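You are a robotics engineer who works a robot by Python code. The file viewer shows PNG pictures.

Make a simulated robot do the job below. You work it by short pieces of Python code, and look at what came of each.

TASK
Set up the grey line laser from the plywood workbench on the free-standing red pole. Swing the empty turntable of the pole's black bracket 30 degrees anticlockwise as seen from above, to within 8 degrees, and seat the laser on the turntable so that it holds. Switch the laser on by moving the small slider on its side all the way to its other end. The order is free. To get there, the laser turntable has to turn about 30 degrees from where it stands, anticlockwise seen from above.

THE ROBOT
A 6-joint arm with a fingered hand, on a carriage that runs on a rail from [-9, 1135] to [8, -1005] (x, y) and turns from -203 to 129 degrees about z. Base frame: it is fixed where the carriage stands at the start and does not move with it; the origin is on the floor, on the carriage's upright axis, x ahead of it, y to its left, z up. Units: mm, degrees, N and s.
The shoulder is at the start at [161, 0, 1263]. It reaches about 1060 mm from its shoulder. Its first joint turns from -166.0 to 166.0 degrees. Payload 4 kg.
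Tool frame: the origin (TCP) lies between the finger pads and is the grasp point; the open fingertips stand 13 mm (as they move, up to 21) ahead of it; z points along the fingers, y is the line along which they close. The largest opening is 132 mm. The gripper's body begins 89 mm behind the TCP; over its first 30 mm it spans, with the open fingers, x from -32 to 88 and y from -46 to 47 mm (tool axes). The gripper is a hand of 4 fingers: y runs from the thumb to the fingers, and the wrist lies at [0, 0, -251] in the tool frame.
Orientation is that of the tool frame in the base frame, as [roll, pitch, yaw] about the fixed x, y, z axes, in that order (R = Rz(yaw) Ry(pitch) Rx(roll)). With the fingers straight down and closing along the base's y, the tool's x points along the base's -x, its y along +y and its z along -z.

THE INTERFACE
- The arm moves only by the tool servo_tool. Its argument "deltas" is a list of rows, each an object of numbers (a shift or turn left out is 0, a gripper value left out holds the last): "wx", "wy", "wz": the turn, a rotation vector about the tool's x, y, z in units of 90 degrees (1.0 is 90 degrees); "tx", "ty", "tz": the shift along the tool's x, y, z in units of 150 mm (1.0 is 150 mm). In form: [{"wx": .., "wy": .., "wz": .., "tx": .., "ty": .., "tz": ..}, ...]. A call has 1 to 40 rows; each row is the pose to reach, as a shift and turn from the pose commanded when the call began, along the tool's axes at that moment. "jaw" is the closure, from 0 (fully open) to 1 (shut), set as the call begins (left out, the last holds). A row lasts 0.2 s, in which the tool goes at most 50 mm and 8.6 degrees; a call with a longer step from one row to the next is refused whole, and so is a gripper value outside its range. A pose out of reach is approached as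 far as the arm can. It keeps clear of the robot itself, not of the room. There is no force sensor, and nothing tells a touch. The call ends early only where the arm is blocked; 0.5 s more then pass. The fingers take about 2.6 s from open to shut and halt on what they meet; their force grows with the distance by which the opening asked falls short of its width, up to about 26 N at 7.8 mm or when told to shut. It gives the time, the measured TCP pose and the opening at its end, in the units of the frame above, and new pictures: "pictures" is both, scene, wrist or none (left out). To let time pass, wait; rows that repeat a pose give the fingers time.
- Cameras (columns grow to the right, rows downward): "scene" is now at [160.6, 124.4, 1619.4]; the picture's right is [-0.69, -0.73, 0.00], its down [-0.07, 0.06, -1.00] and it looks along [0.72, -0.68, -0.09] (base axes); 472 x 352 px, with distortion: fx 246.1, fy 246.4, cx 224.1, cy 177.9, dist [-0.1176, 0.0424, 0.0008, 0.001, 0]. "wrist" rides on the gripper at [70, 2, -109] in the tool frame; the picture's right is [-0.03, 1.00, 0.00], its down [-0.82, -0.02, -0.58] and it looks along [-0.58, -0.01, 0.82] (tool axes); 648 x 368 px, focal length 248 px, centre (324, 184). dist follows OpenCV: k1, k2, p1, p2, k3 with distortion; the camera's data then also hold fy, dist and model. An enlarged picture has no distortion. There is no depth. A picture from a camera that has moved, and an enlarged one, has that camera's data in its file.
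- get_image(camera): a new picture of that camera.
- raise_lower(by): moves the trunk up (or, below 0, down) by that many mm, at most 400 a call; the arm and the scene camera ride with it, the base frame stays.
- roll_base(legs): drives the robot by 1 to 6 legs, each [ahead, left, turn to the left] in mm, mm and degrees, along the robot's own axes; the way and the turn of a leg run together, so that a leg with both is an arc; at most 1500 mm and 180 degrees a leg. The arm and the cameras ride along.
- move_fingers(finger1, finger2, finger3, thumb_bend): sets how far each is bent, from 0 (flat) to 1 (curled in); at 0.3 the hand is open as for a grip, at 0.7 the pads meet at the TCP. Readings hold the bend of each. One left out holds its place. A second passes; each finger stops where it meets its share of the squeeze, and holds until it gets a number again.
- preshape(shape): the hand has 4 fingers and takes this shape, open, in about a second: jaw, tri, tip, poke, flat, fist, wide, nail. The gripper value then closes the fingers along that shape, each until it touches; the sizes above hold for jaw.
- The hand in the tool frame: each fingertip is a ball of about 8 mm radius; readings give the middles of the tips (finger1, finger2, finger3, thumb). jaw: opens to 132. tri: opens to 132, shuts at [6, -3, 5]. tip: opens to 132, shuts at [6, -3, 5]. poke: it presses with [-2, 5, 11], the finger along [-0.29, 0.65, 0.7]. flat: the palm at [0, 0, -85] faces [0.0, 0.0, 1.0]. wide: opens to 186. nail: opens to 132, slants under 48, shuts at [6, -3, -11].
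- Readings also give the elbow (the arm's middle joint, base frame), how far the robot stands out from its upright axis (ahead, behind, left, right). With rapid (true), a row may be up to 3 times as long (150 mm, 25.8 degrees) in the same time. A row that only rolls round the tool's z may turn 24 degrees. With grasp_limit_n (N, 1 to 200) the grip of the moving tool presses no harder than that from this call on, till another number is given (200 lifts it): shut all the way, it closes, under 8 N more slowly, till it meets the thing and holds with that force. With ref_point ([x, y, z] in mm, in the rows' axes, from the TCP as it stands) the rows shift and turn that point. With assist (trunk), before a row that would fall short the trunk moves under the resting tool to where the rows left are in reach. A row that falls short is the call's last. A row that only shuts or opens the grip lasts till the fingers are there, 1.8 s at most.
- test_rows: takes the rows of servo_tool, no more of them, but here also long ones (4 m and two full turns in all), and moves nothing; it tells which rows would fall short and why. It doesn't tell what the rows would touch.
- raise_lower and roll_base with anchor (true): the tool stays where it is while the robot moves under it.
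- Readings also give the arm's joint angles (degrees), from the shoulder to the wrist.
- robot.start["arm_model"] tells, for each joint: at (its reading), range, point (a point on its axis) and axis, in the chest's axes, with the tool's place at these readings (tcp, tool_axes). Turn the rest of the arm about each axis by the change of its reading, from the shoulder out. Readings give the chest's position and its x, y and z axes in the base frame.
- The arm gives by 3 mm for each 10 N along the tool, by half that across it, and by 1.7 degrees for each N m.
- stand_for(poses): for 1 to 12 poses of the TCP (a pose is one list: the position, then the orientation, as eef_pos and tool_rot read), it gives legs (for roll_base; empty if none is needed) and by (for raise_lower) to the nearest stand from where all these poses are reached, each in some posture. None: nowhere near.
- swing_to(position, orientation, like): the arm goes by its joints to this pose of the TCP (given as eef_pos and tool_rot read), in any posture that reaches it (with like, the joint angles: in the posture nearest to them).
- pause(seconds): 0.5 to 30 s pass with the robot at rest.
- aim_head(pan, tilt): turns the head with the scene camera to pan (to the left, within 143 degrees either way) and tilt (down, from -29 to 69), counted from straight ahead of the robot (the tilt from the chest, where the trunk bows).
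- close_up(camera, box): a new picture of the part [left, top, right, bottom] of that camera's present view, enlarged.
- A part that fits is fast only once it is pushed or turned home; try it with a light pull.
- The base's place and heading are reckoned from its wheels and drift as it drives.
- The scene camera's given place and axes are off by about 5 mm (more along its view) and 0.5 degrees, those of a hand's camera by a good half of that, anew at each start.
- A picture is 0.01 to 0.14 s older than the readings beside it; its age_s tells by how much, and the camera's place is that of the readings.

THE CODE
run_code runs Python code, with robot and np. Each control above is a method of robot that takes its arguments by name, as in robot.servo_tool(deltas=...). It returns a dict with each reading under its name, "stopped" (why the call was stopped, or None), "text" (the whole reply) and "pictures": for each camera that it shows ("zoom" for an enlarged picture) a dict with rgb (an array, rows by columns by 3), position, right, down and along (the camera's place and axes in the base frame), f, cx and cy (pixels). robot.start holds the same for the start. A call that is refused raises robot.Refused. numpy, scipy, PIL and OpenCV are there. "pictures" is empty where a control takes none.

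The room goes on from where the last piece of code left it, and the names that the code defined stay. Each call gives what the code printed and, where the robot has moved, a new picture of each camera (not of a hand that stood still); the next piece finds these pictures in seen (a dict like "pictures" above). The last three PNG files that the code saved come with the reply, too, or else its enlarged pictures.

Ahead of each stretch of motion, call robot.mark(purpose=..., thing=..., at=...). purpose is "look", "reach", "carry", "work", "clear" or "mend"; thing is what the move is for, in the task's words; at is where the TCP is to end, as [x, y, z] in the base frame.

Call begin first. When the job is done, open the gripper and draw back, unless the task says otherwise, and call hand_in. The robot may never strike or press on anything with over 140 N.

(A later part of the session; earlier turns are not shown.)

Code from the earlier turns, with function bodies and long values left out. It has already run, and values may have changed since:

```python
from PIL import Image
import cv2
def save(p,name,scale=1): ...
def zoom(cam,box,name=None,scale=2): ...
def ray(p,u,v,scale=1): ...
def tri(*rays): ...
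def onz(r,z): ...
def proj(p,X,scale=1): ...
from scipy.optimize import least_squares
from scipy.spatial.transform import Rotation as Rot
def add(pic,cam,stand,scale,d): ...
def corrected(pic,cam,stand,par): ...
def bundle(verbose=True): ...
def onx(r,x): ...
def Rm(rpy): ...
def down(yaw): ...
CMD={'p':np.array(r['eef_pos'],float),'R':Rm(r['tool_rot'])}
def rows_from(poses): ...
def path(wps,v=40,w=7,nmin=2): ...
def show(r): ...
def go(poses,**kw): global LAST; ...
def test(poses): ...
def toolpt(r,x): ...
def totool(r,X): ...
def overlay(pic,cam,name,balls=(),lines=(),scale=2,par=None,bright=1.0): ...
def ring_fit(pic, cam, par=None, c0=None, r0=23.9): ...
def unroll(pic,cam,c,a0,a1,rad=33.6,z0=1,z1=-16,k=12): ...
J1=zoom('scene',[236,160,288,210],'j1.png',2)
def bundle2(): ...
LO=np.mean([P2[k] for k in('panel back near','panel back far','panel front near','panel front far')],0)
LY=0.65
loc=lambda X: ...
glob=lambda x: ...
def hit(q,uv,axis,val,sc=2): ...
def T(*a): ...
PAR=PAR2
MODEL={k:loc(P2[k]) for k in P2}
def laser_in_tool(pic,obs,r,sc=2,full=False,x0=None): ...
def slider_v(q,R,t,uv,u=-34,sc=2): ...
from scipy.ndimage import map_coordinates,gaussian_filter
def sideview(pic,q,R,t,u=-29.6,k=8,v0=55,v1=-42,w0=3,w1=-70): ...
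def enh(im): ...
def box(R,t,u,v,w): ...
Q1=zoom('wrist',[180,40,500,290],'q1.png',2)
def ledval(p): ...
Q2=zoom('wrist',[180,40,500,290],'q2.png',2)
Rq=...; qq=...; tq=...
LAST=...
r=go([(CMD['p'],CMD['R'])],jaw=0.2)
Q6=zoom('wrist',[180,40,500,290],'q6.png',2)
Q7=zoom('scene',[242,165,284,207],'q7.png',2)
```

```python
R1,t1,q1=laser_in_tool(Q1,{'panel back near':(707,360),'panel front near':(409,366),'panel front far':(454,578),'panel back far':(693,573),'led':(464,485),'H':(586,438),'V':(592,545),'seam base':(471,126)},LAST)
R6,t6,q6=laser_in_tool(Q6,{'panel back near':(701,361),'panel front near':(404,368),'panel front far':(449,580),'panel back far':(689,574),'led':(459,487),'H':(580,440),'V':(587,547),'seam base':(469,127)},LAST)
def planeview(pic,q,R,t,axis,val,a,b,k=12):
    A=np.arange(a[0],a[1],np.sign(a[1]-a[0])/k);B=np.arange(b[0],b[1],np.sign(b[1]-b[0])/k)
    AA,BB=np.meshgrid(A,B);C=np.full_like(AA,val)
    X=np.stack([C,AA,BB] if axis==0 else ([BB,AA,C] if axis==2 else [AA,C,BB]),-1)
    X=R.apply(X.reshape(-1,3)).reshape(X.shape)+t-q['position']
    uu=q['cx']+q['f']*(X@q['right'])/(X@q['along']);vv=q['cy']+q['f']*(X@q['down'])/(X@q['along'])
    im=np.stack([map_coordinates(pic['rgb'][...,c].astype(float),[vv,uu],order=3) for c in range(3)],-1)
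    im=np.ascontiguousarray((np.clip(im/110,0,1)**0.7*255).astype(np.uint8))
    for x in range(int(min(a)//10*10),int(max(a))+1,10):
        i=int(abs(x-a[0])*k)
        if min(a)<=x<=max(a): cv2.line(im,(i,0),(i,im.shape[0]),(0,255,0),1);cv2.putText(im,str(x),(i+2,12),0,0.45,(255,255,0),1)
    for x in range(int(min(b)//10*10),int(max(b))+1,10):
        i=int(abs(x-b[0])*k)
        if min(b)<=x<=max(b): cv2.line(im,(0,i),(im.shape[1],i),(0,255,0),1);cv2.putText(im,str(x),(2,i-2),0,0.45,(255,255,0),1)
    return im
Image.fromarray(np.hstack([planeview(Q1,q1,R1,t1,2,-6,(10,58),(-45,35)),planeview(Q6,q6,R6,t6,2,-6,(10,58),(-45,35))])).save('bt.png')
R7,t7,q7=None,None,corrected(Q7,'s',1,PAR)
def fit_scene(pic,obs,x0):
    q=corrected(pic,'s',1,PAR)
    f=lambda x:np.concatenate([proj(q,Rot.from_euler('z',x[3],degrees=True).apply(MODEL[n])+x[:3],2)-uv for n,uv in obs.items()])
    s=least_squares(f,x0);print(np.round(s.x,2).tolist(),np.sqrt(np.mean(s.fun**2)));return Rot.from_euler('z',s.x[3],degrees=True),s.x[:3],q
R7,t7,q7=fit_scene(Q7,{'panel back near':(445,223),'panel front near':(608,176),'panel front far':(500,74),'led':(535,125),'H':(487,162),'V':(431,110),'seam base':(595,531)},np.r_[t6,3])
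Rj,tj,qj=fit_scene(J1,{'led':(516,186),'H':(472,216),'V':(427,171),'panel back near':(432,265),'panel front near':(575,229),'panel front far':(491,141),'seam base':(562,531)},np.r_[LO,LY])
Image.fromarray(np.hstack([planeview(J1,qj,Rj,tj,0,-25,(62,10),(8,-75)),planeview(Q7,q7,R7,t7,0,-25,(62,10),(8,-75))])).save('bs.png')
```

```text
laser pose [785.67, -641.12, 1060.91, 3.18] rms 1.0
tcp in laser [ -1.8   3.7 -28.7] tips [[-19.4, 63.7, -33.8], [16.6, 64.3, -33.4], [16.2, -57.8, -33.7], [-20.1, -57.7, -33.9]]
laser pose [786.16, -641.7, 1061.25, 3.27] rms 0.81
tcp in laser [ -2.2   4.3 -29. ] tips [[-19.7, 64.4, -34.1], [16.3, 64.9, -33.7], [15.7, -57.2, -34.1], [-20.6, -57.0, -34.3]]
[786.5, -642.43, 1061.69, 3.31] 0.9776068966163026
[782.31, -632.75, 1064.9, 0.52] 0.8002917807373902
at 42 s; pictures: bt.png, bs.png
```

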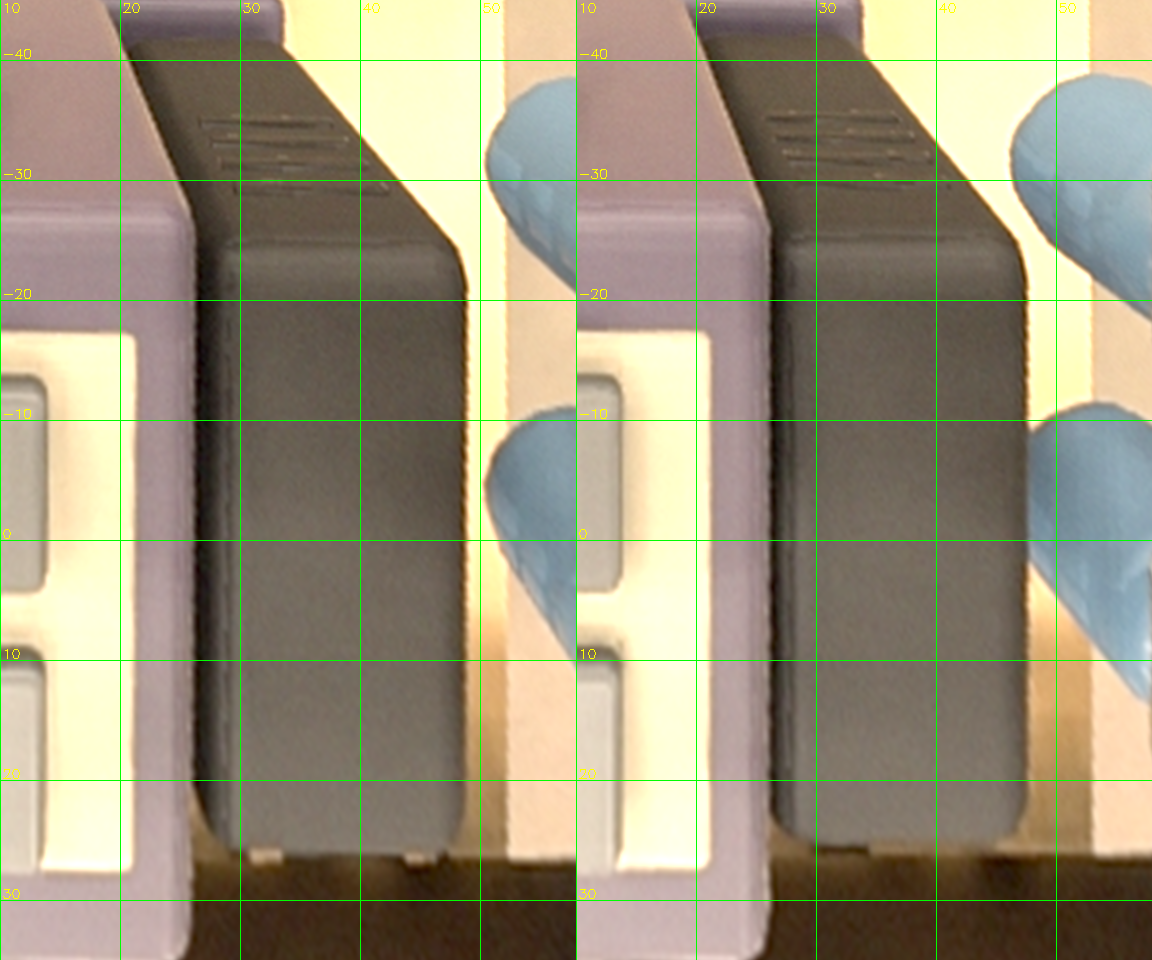

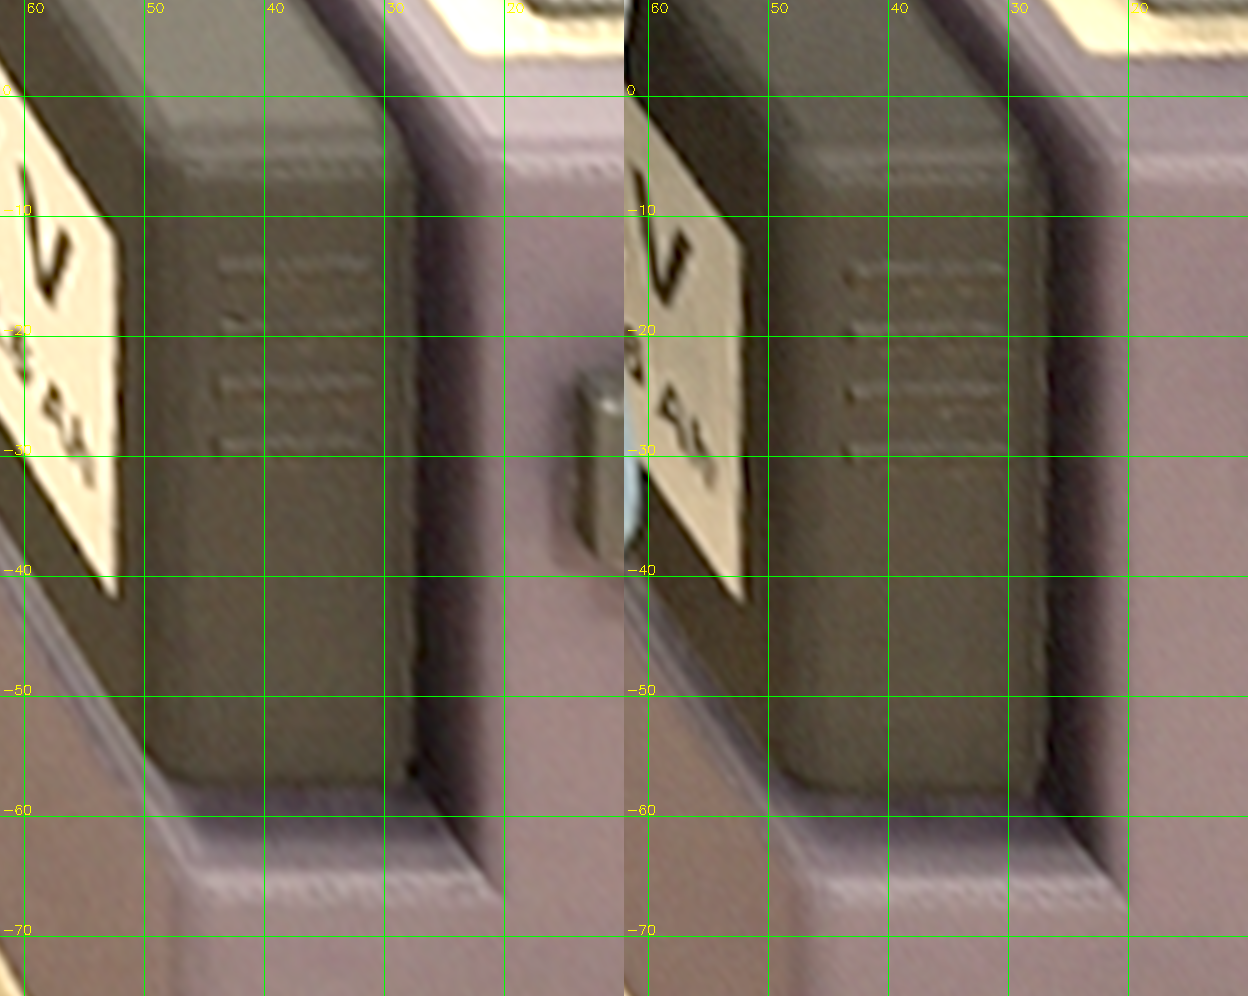

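```python
# laser frame in commanded coordinates: TCP stands at local (-1.8,4.8,-29.2)
RC=Rot.from_euler('z',3.25,degrees=True);TC=CMD['p']-RC.apply([-1.8,4.8,-29.2])
LC=lambda x:RC.apply(x)+TC
Rh=CMD['R']
robot.mark(purpose='mend',thing="battery of the grey line laser",at=[float(v) for v in np.round(LC([-0.5,-12,3]))])
r=go(path([(LC([-1.5,4,3]),Rh),(LC([-1,-5,15]),Rh)],v=22),pictures='none')
r=go(path([(LC([-0.7,-12,14]),Rh),(LC([-0.7,-12.3,9.5]),Rh)],v=6),jaw=0.36)
U1=zoom('wrist',[200,60,520,242],'u1.png',2)
U2=zoom('scene',[238,150,292,204],'u2.png',2)
```

```text
{'clock': 42.6, 'eef_pos': [788.0, -647.2, 1076.8], 'tool_rot': [179.9, -0.1, -177.2], 'opening': 103.2, 'bend': [0.38, 0.38, 0.38, 0.39], 'fingertips': [[17.9, 59.9, 5.2], [-18.1, 60.7, 4.8], [-18.3, -61.4, 4.9], [18.0, -61.5, 5.1]], 'joint angles': [21.9, 48.2, 0.0, 77.6, 0.1, 54.2, -114.7], 'trunk travel left (down, up)': [-577.0, 51.0], 'stopped': None}
cmd [ 785.7 -646.4 1076.9] [ 180.     0.  -177.1]
{'clock': 43.7, 'eef_pos': [788.3, -654.4, 1072.1], 'tool_rot': [179.9, 0.0, -177.1], 'opening': 84.5, 'bend': [0.46, 0.46, 0.45, 0.43], 'fingertips': [[17.5, 48.1, 5.0], [-17.3, 48.2, 3.8], [-18.0, -49.8, 5.0], [17.1, -50.9, 4.7]], 'joint angles': [22.4, 49.0, 0.0, 76.9, 0.1, 54.1, -115.3], 'trunk travel left (down, up)': [-577.0, 51.0], 'stopped': None}
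cmd [ 786.4 -653.7 1071.4] [ 180.     0.  -177.1]
at 44 s; pictures: scene, wrist, u1.png, u2.png
```

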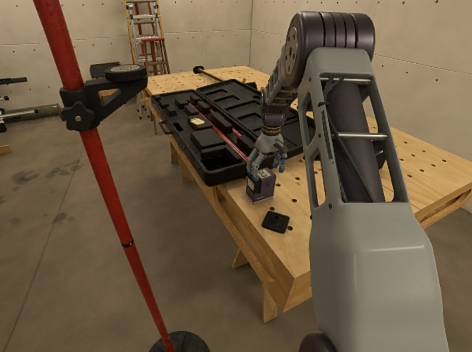

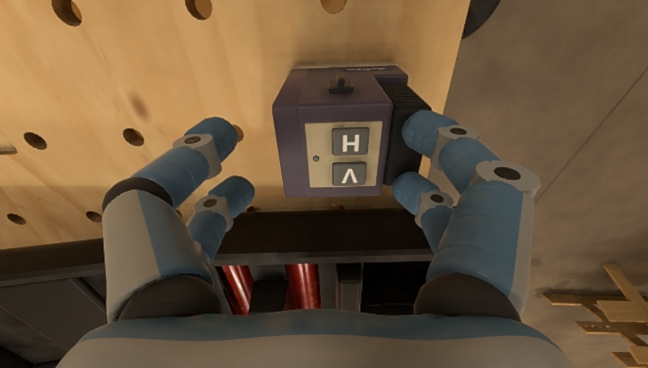

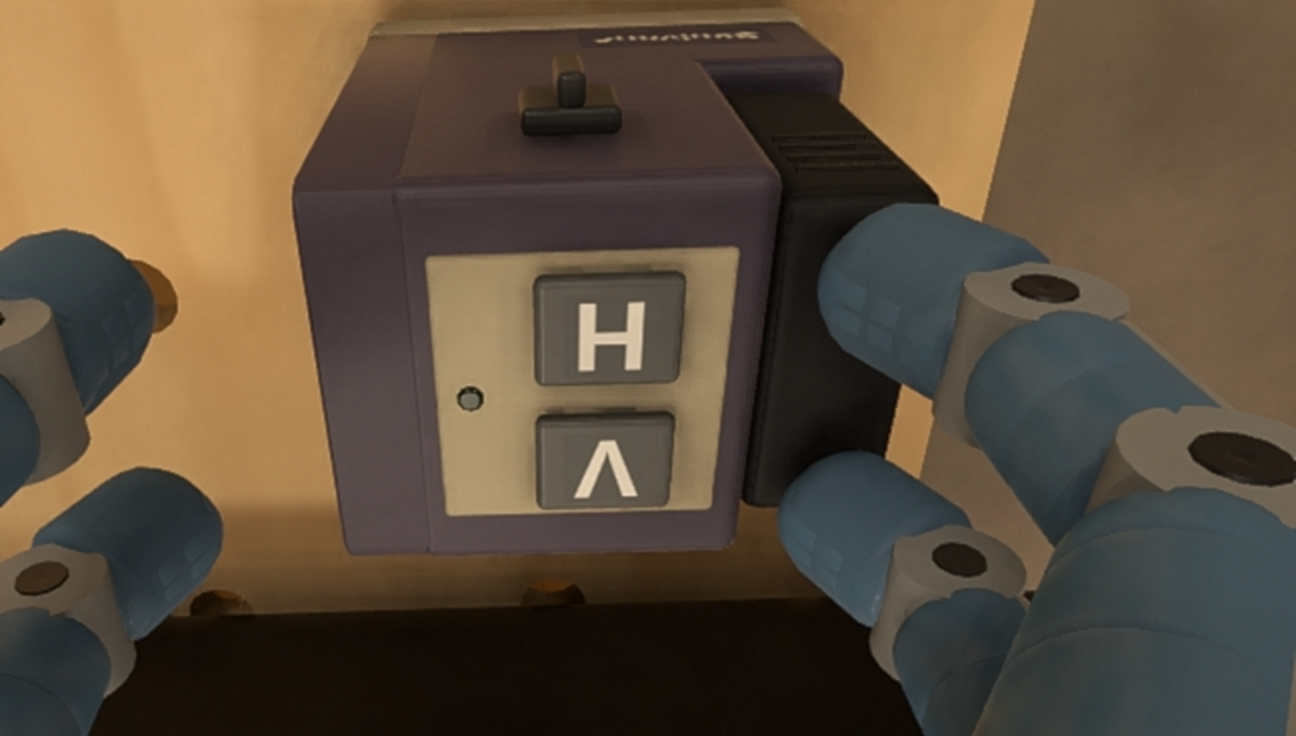

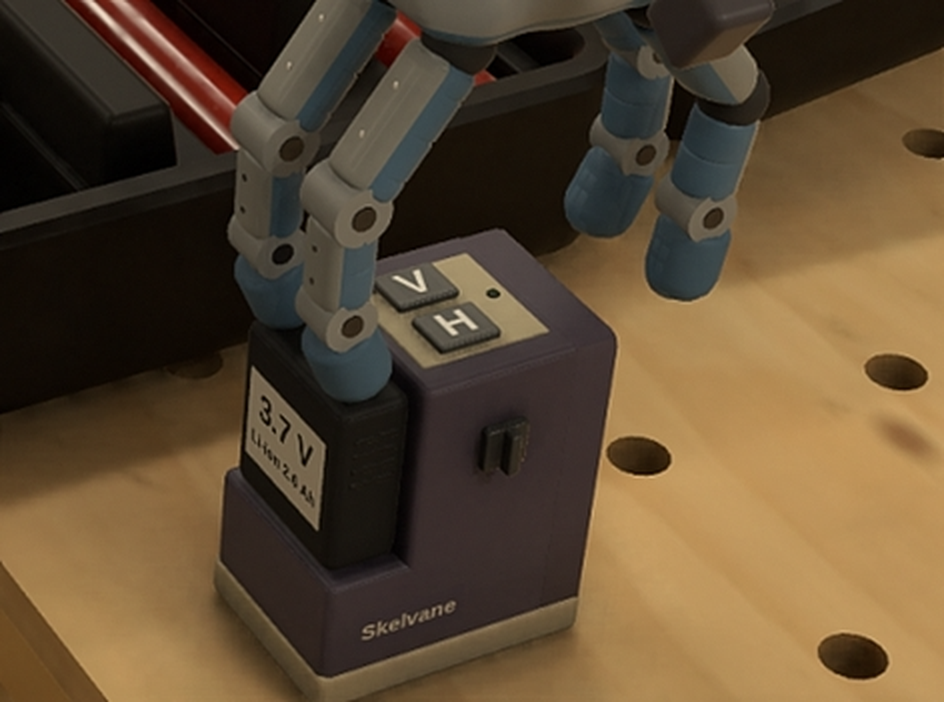

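```python
Ru,tu,qu=laser_in_tool(U1,{'panel back near':(740,246),'panel front near':(426,257),'panel front far':(445,516),'panel back far':(711,509),'led':(470,398),'H':(611,336),'V':(607,469),'seam base':(437,35)},LAST)
def led_now():
    p=robot.get_image(camera='wrist')['pictures']['wrist'];q=corrected(p,'w',1,PAR)
    u,v=np.round(proj(q,Ru.apply(MODEL['led'])+tu)).astype(int)
    return p['rgb'][v-5:v+6,u-5:u+6].reshape(-1,3).max(0)
print(led_now())
for w_ in (4.5,2.0):
    r=go(path([(LC([-1.0,-12.0,w_]),Rh)],v=3),pictures='none')
    c=led_now();print(w_,c)
    if c.max()>215: break
U3=zoom('wrist',[200,60,520,242],'u3.png',2)
U4=zoom('scene',[238,150,292,204],'u4.png',2)
```

```text
laser pose [785.13, -642.16, 1061.92, 3.16] rms 0.71
tcp in laser [  2.5 -12.4  10.2] tips [[-14.8, 35.8, 5.3], [20.0, 35.7, 6.5], [20.3, -62.3, 5.1], [-14.8, -63.2, 5.4]]
[181 157 120]
{'clock': 44.8, 'eef_pos': [787.1, -653.3, 1070.8], 'tool_rot': [179.3, 0.0, -177.2], 'opening': 87.3, 'bend': [0.44, 0.42, 0.44, 0.44], 'fingertips': [[18.7, 50.8, 5.0], [-18.0, 54.3, 5.1], [-18.2, -51.4, 4.9], [18.1, -49.5, 6.5]], 'joint angles': [22.6, 49.3, 0.0, 76.6, 0.8, 54.5, -115.8], 'trunk travel left (down, up)': [-577.0, 51.0], 'stopped': None}
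cmd [ 786.1 -653.4 1066.4] [ 180.     0.  -177.1]
4.5 [250 187 169]
at 45 s; pictures: scene, wrist, u3.png, u4.png
```

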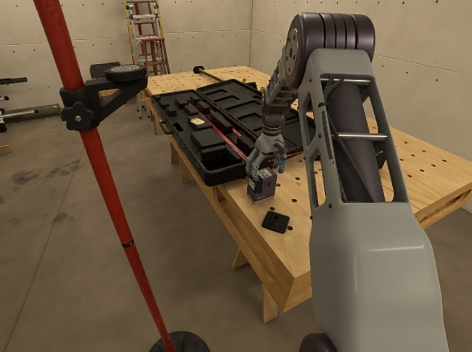

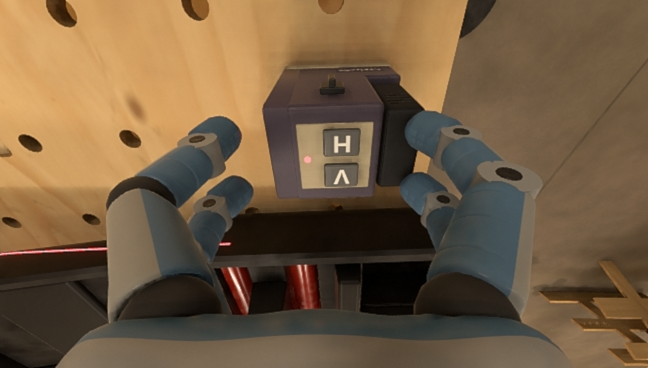

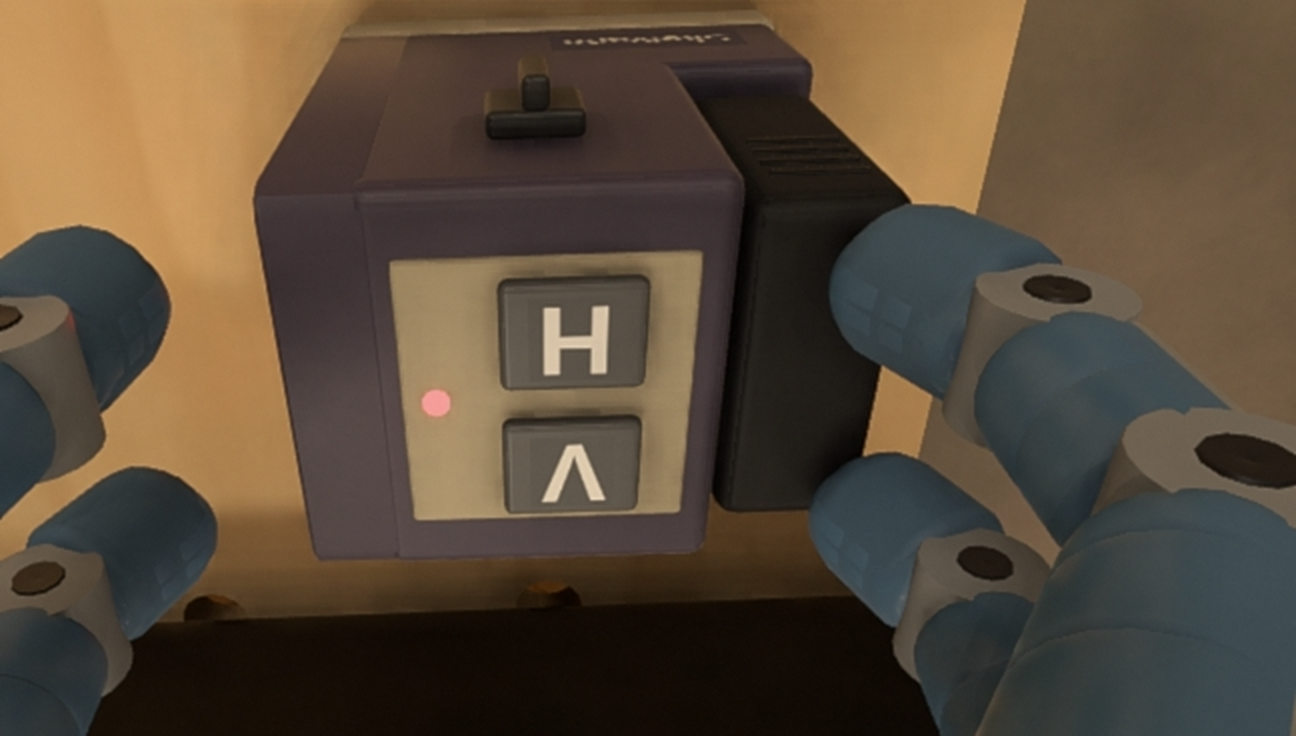

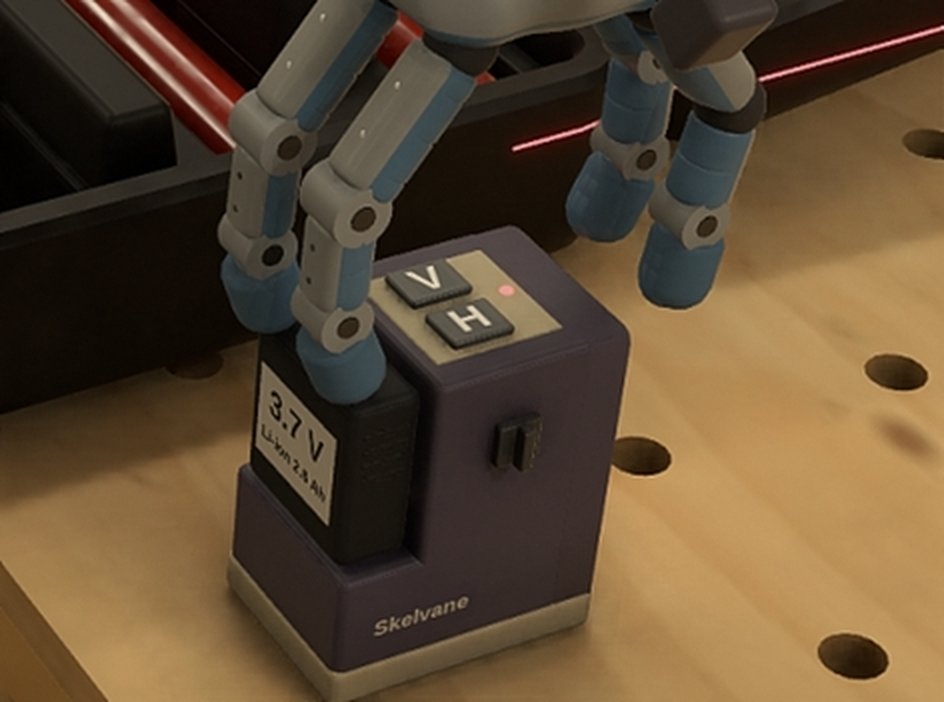

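```python
robot.mark(purpose='reach',thing='grey line laser',at=[786,-647,1021])
r=go(path([(LC([-1,-11.5,18]),Rh),(LC([-0.5,-6,42]),Rh)],v=16),jaw=0.27)
V1=zoom('wrist',[240,30,460,200],'v1.png',2)
V2=zoom('scene',[240,160,292,210],'v2.png',2)
```

```text
{'clock': 46.0, 'eef_pos': [787.5, -646.5, 1103.1], 'tool_rot': [-180.0, 0.0, -177.0], 'opening': 96.5, 'bend': [0.41, 0.41, 0.41, 0.41], 'fingertips': [[18.6, 55.8, 4.8], [-18.1, 55.5, 5.0], [-18.1, -55.8, 6.1], [17.3, -56.1, 6.4]], 'joint angles': [21.9, 46.3, 0.0, 76.7, 0.0, 57.0, -114.7], 'trunk travel left (down, up)': [-577.0, 51.0], 'stopped': None}
cmd [ 786.2 -647.4 1103.9] [ 180.     0.  -177.1]
at 46 s; pictures: scene, wrist, v1.png, v2.png
```

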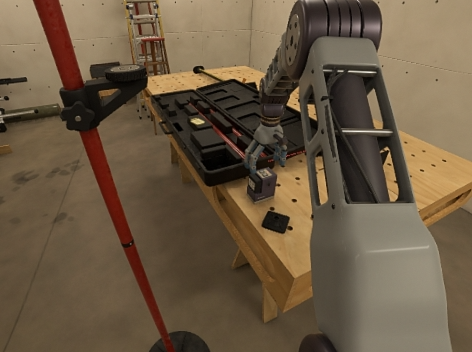

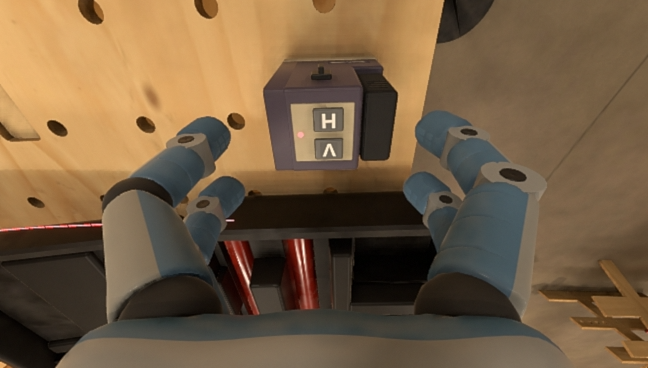

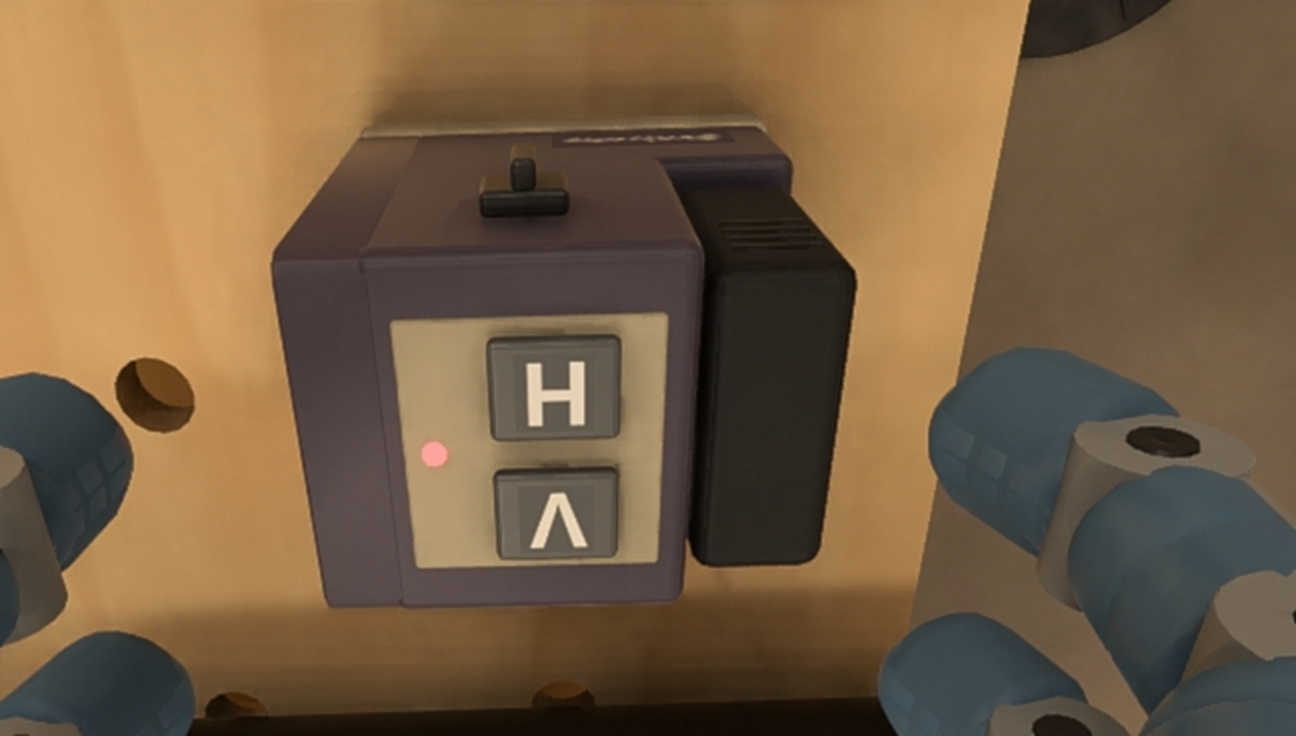

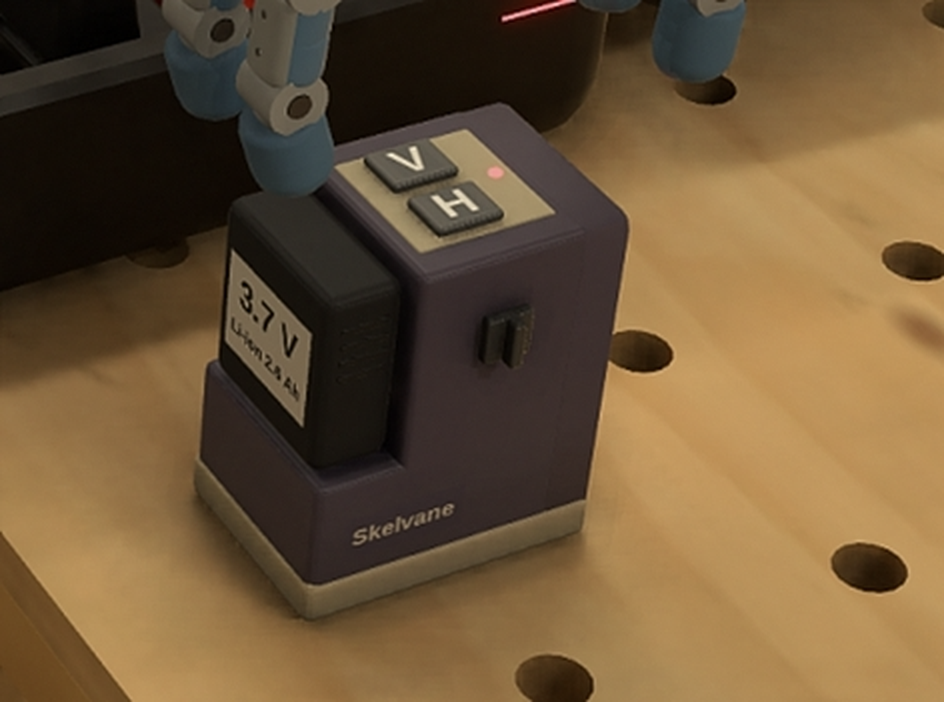

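```python
Rv,tv,qv=laser_in_tool(V1,{'panel back near':(669,312),'panel front near':(389,321),'panel front far':(415,569),'panel back far':(658,561),'led':(434,454),'H':(555,393),'V':(558,520),'seam base':(420,137)},LAST)
print('slider',slider_v(qv,Rv,tv,(480,196)),slider_v(qv,Rv,tv,(569,194)))
for uv in[(200,719),(560,708),(870,698)]: print('case foot',onz(ray(qv,*uv,2),955.5))
dv=CMD['p']-np.array(LAST['eef_pos']);print(dv)
LYAW=Rv.as_euler('xyz',degrees=True)[2]
gy=LYAW-90
n=14;t=np.arange(1,n+1)/n;a=0.15
u=np.where(t<a,t*t/(2*a*(1-a)),np.where(t>1-a,1-(1-t)**2/(2*a*(1-a)),(t-a/2)/(1-a)))
y0=182.9;spin=[(CMD['p'].copy(),down(y0+(gy-y0)*k)) for k in u]
print(np.diff(np.r_[0,u])*(gy-y0))
def rows_spin(): return [dict(wz=float(-(gy-y0)*k/90)) for k in u]
grip=Rv.apply([0,-2,-41])+tv+dv
rest=[(grip,down(gy)),(grip+[0,0,150],down(gy)),([680,-400,1560],down(298)),([648,-259,1566],down(300)),([648,-259,1545],down(300))]
print(grip,gy,robot.test_rows(deltas=rows_spin()+rows_from(rest))['text'])
```

```text
laser pose [785.82, -647.26, 1062.53, 3.07] rms 0.68
tcp in laser [ 1.7  0.7 40.6] tips [[-16.8, 56.5, 35.8], [19.9, 56.1, 35.6], [19.7, -55.2, 34.5], [-15.7, -55.4, 34.2]]
slider [-34.   -6.9 -16. ] [-34.    6.5 -15.4]
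case foot [ 926.4 -748.8  955.5]
case foot [ 919.5 -636.3  955.5]
case foot [ 913.4 -541.   955.5]
[-1.3 -0.9  0.8]
[ -5.4 -16.2 -22.6 -22.7 -22.7 -22.7 -22.7 -22.7 -22.7 -22.7 -22.7 -22.6
 -16.2  -5.4]
[ 784.7 -650.1 1022.3] -86.93237410019599 would fall short: row 15, 16, 17, 18, 19 (row 15: joint 6 at its end (1 is at the shoulder); short by 7.0 mm and 32.0 degrees; another posture of the arm reaches the last pose; with assist the robot looks for a place from which the rows are in reach)
fingertips at the last pose, as now bent (base frame): [[610.0, -303.0, 1540.0], [592.0, -272.0, 1540.0], [689.0, -216.0, 1539.0], [707.0, -247.0, 1539.0]]
at 46 s; pictures: scene, wrist
```

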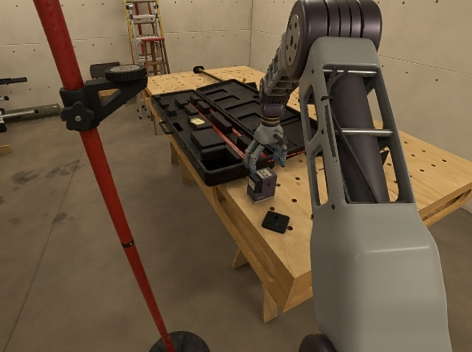

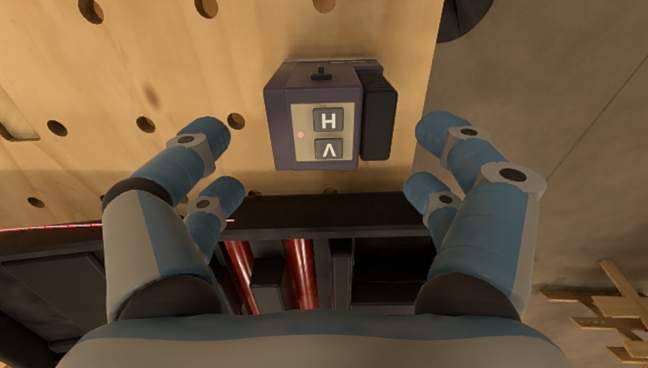

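```python
rr=rows_from(rest)
for x in rr:
    x['wz']+=4 if x['wz']<0 else 0
print([round(x['wz']*90) for x in rr])
print(robot.test_rows(deltas=rows_spin()+rr)['text'])
```

```text
[270, 270, 245, 243, 243]
every row is in reach
fingertips at the last pose, as now bent (base frame): [[610.0, -303.0, 1540.0], [592.0, -272.0, 1540.0], [689.0, -216.0, 1539.0], [707.0, -247.0, 1539.0]]
at 46 s; pictures: scene, wrist
```

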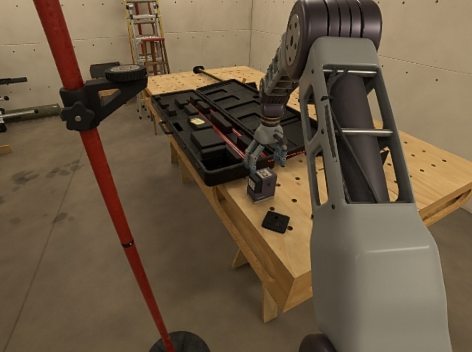

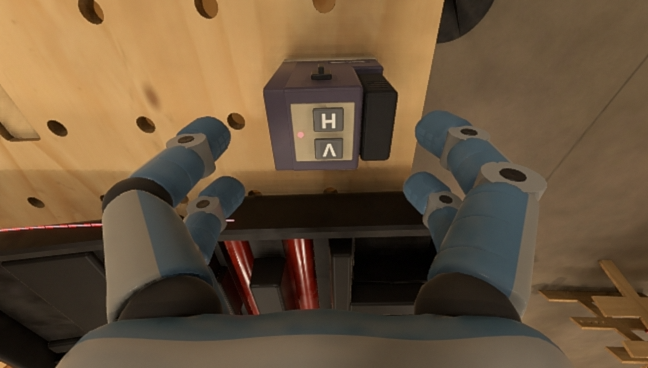

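```python
r=robot.servo_tool(deltas=rows_spin(),pictures='wrist');LAST=r;show(r)
assert r['stopped'] is None and abs(r['joint angles'][6]-155)<6
CMD['R']=down(gy)
r=go(path([(np.r_[grip[:2],1078],down(gy)),(grip,down(gy))],v=22))
X1=zoom('wrist',[190,40,480,260],'x1.png',2)
X2=zoom('scene',[236,152,294,210],'x2.png',2)
```

```text
{'clock': 49.2, 'eef_pos': [788.6, -647.5, 1103.7], 'tool_rot': [179.8, 0.2, -87.2], 'opening': 96.5, 'bend': [0.41, 0.41, 0.41, 0.41], 'fingertips': [[18.6, 55.8, 4.8], [-18.1, 55.5, 5.0], [-18.1, -55.8, 6.1], [17.3, -56.1, 6.4]], 'joint angles': [21.9, 46.5, 0.0, 76.5, 0.0, 57.2, 155.3], 'trunk travel left (down, up)': [-577.0, 51.0], 'stopped': None}
{'clock': 50.6, 'eef_pos': [783.8, -650.9, 1020.9], 'tool_rot': [180.0, 0.2, -87.0], 'opening': 96.5, 'bend': [0.41, 0.41, 0.41, 0.41], 'fingertips': [[18.6, 55.8, 4.8], [-18.1, 55.5, 5.0], [-18.1, -55.8, 6.1], [17.3, -56.1, 6.4]], 'joint angles': [22.2, 52.4, 0.0, 78.5, 0.0, 49.2, 154.8], 'trunk travel left (down, up)': [-577.0, 51.0], 'stopped': None}
cmd [ 784.7 -650.1 1022.3] [180.    0.  -86.9]
at 51 s; pictures: scene, wrist, x1.png, x2.png
```

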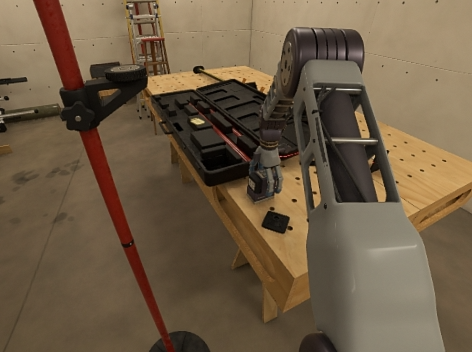

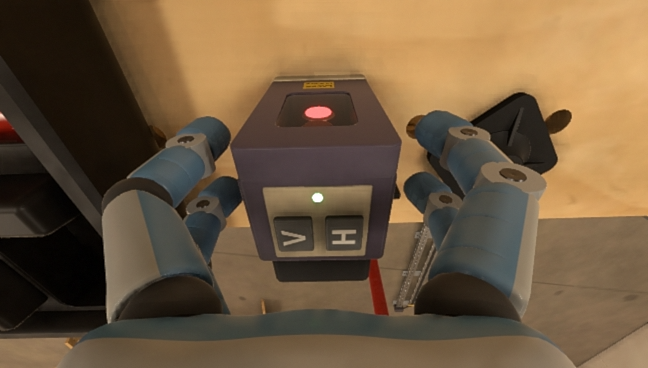

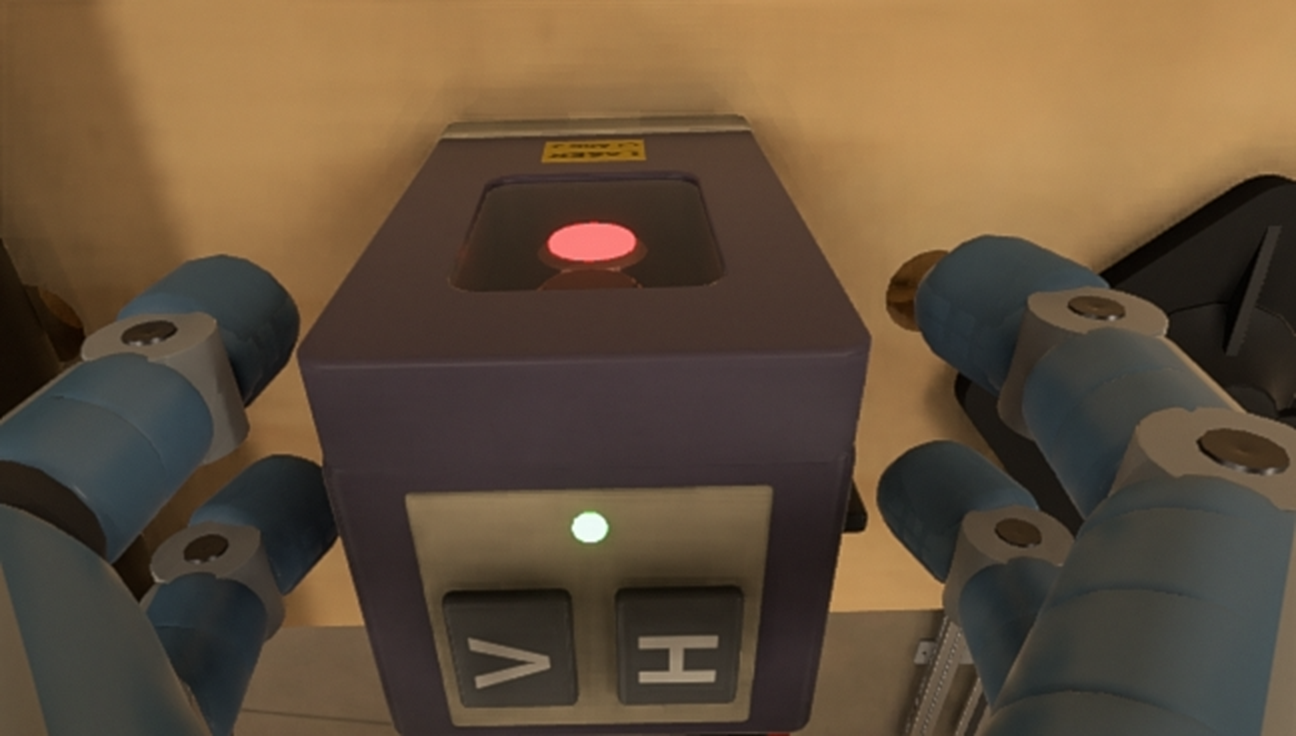

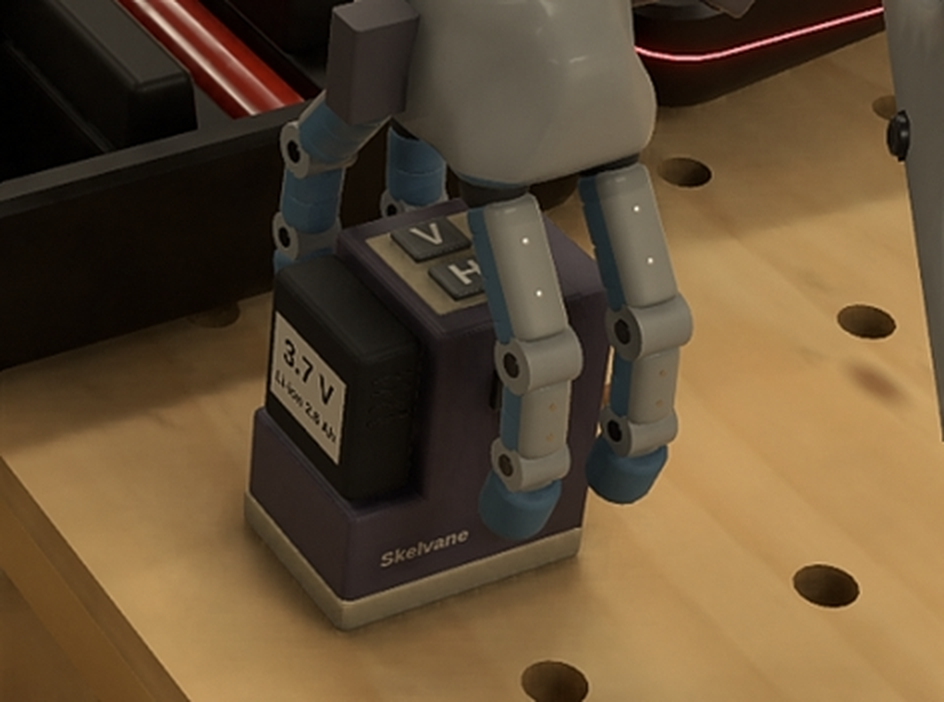

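```python
Rx,tx_,qx=laser_in_tool(X1,{'panel front near':(774,485),'panel front far':(405,493),'panel back far':(452,725),'panel back near':(748,720),'led':(590,526),'H':(679,658),'V':(509,662)},LAST,x0=np.r_[tv,3])
def hit2(q,R,t,uv,axis,val,sc=2):
    o,d=ray(q,*uv,sc);o=R.inv().apply(o-t);d=R.inv().apply(d);return o+d*(val-o[axis])/d[axis]
for uv in[(299,360),(870,345),(443,125),(748,118),(600,116),(600,135)]:print(uv,hit2(qx,Rx,tx_,uv,1,-36.5))
```

```text
laser pose [785.19, -645.64, 1062.39, 2.75] rms 1.46
tcp in laser [ -1.6  -5.2 -41.5] tips [[-57.4, -24.0, -46.4], [-57.2, 12.7, -46.4], [54.1, 13.2, -47.5], [54.5, -22.2, -47.9]]
(299, 360) [ 29.2 -36.5  -1.2]
(870, 345) [-29.2 -36.5  -2. ]
(443, 125) [  31.5  -36.5 -105.3]
(748, 118) [ -30.7  -36.5 -105.3]
(600, 116) [  -0.5  -36.5 -110.2]
(600, 135) [ -0.7 -36.5 -93.8]
at 51 s; pictures: none, as the robot has not moved
```

```python
p=CMD['p']+Rx.apply([1.0,3.0,0.3])
r=go([(p,CMD['R'])]*2,jaw=0.75)
r=robot.pause(seconds=0.5);LAST=r;show(r)
X3=zoom('wrist',[190,40,480,280],'x3.png',2)
X4=zoom('scene',[236,152,294,210],'x4.png',2)
```

```text
{'clock': 51.4, 'eef_pos': [786.2, -648.9, 1021.7], 'tool_rot': [180.0, 0.2, -87.0], 'opening': 73.1, 'bend': [0.51, 0.5, 0.5, 0.46], 'fingertips': [[18.5, 38.5, 4.6], [-17.3, 40.1, 5.4], [-18.3, -39.4, 4.6], [18.3, -42.9, 5.5]], 'joint angles': [21.9, 52.5, 0.0, 78.3, 0.0, 49.3, 155.1], 'trunk travel left (down, up)': [-577.0, 51.0], 'stopped': None}
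cmd [ 785.5 -647.1 1022.6] [180.    0.  -86.9]
{'clock': 51.9, 'eef_pos': [785.9, -648.9, 1021.6], 'tool_rot': [180.0, 0.2, -87.0], 'opening': 56.9, 'bend': [0.52, 0.52, 0.53, 0.53], 'fingertips': [[18.6, 37.8, 5.3], [-17.7, 37.5, 5.1], [-17.8, -35.9, 4.4], [18.2, -36.0, 6.5]], 'joint angles': [22.0, 52.5, 0.0, 78.4, 0.0, 49.3, 155.1], 'trunk travel left (down, up)': [-577.0, 51.0], 'stopped': None}
at 52 s; pictures: scene, wrist, x3.png, x4.png
```

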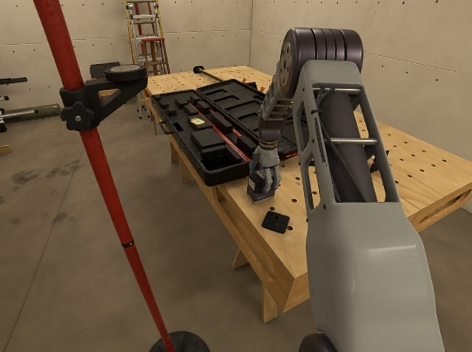

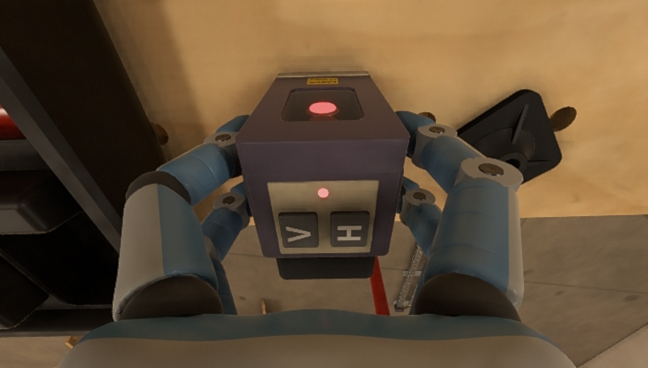

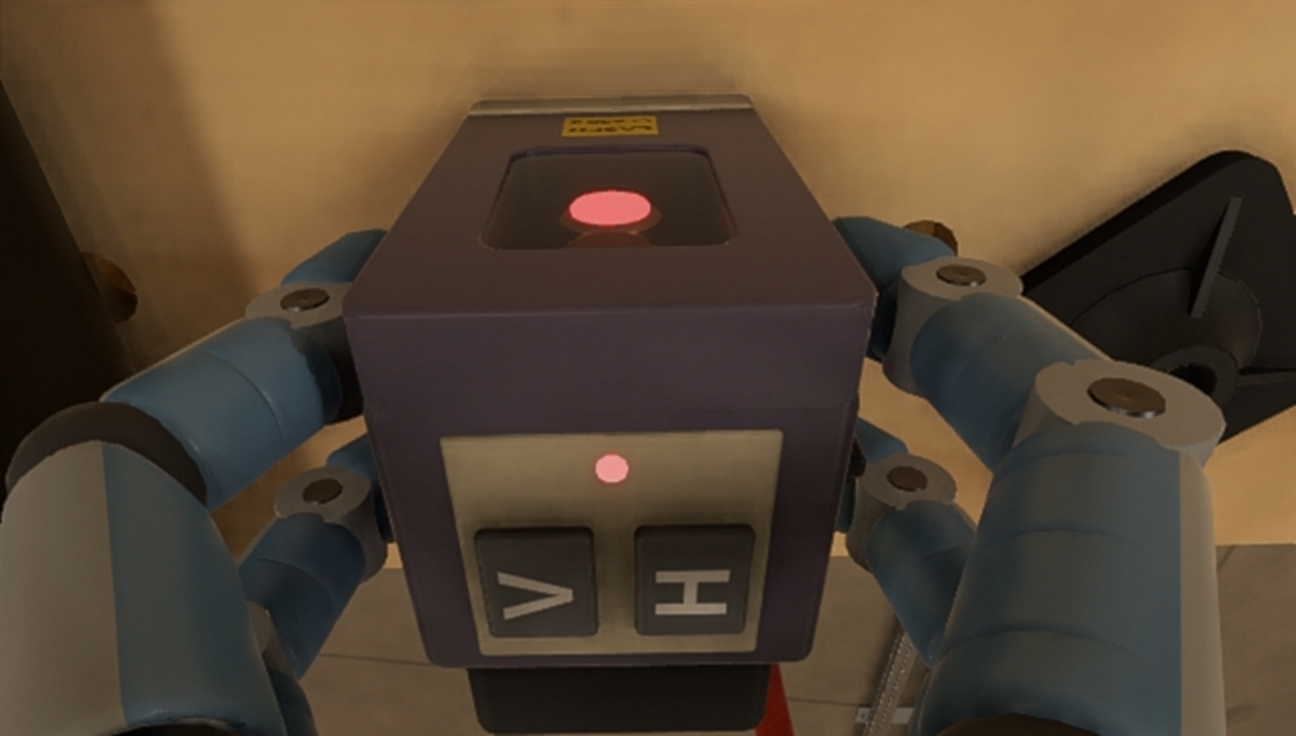

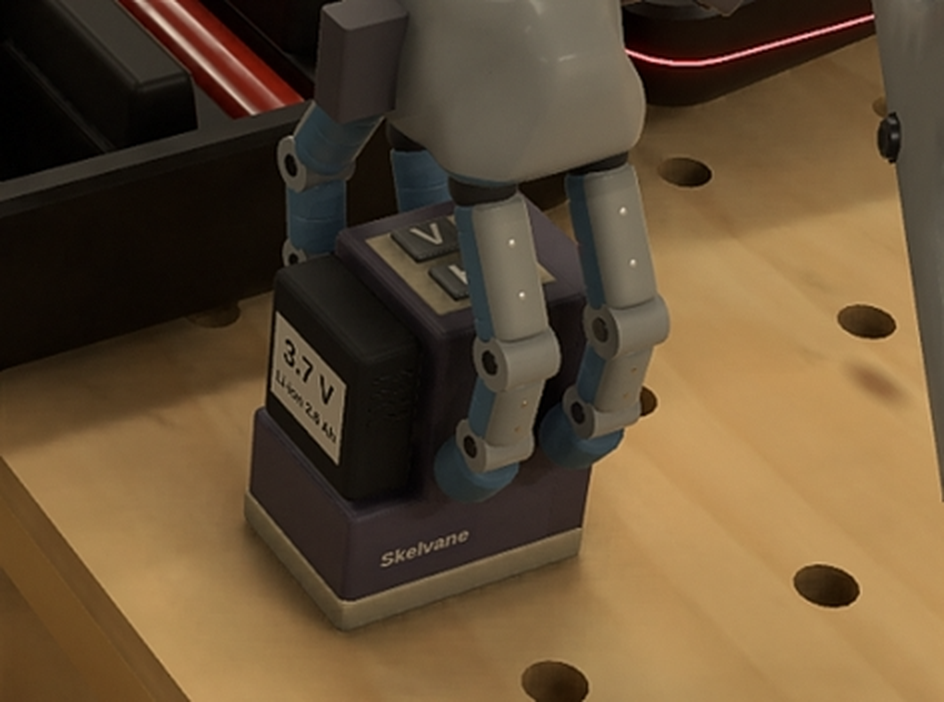

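```python
Rx,tx_,qx=laser_in_tool(X3,{'panel front near':(783,429),'panel front far':(440,437),'panel back far':(482,654),'panel back near':(757,650),'led':(611,468),'H':(693,592),'V':(535,594)},LAST,x0=np.r_[tv,3])
BC=totool(LAST,Rx.apply([0,6.65,-106.8])+tx_);print('base centre in tool',BC)
TT=np.array([643.1,-251.6,1481.5])
Rp=down(300)
place=TT-Rp.apply(BC);print(place)
robot.mark(purpose='carry',thing='grey line laser',at=[float(v) for v in np.round(place)])
p0=CMD['p'].copy()
pc=path([(p0+[-2,2,55],down(274)),([735,-545,1380],down(288)),([680,-400,1562],down(298)),(place+[3,-14,20],Rp)],v=40)
test(pc)
for p_,R_ in pc: print(p_,round(R_.as_euler('xyz',degrees=True)[2]%360))
```

```text
laser pose [783.64, -646.41, 1060.88, 3.01] rms 1.4
tcp in laser [  2.1  -2.6 -39.3] tips [[-35.7, -21.2, -44.6], [-35.4, 15.1, -44.3], [38.0, 15.2, -43.6], [38.1, -20.8, -45.8]]
base centre in tool [-9.   2.1 67.6]
[ 649.4 -258.3 1549.1]
25 every row is in reach
fingertips at the last pose, as now bent (base frame): [[631.0, -307.0, 1564.0], [613.0, -276.0, 1564.0], [676.0, -239.0, 1564.0], [694.0, -270.0, 1563.0]]
[ 785.4 -647.1 1026.1] 273
[ 785.2 -646.9 1036.7] 273
[ 784.6 -646.3 1054.2] 274
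[ 783.5 -645.1 1078.3] 274
[ 781.4 -642.1 1108.9] 275
[ 777.7 -635.7 1145.6] 276
[ 772.8 -626.4 1182.9] 278
[ 767.1 -614.7 1220. ] 279
[ 760.6 -601.3 1256.5] 281
[ 753.7 -586.4 1292.3] 283
[ 746.5 -570.7 1327. ] 285
[ 739.2 -554.6 1360.6] 287
[ 732.1 -538.3 1393.4] 289
[ 724.  -520.  1429.6] 290
[ 715.2 -499.2 1467.3] 292
[ 705.9 -476.1 1502.9] 294
[ 696.5 -451.  1533. ] 296
[ 687.3 -424.  1553.9] 297
[ 678.6 -395.1 1562.6] 298
[ 670.6 -362.7 1565.6] 299
[ 663.9 -332.  1567.6] 299
[ 658.9 -306.5 1568.6] 300
[ 655.3 -287.7 1569. ] 300
[ 653.2 -276.2 1569. ] 300
[ 652.4 -272.3 1569.1] 300
at 52 s; pictures: scene, wrist
```

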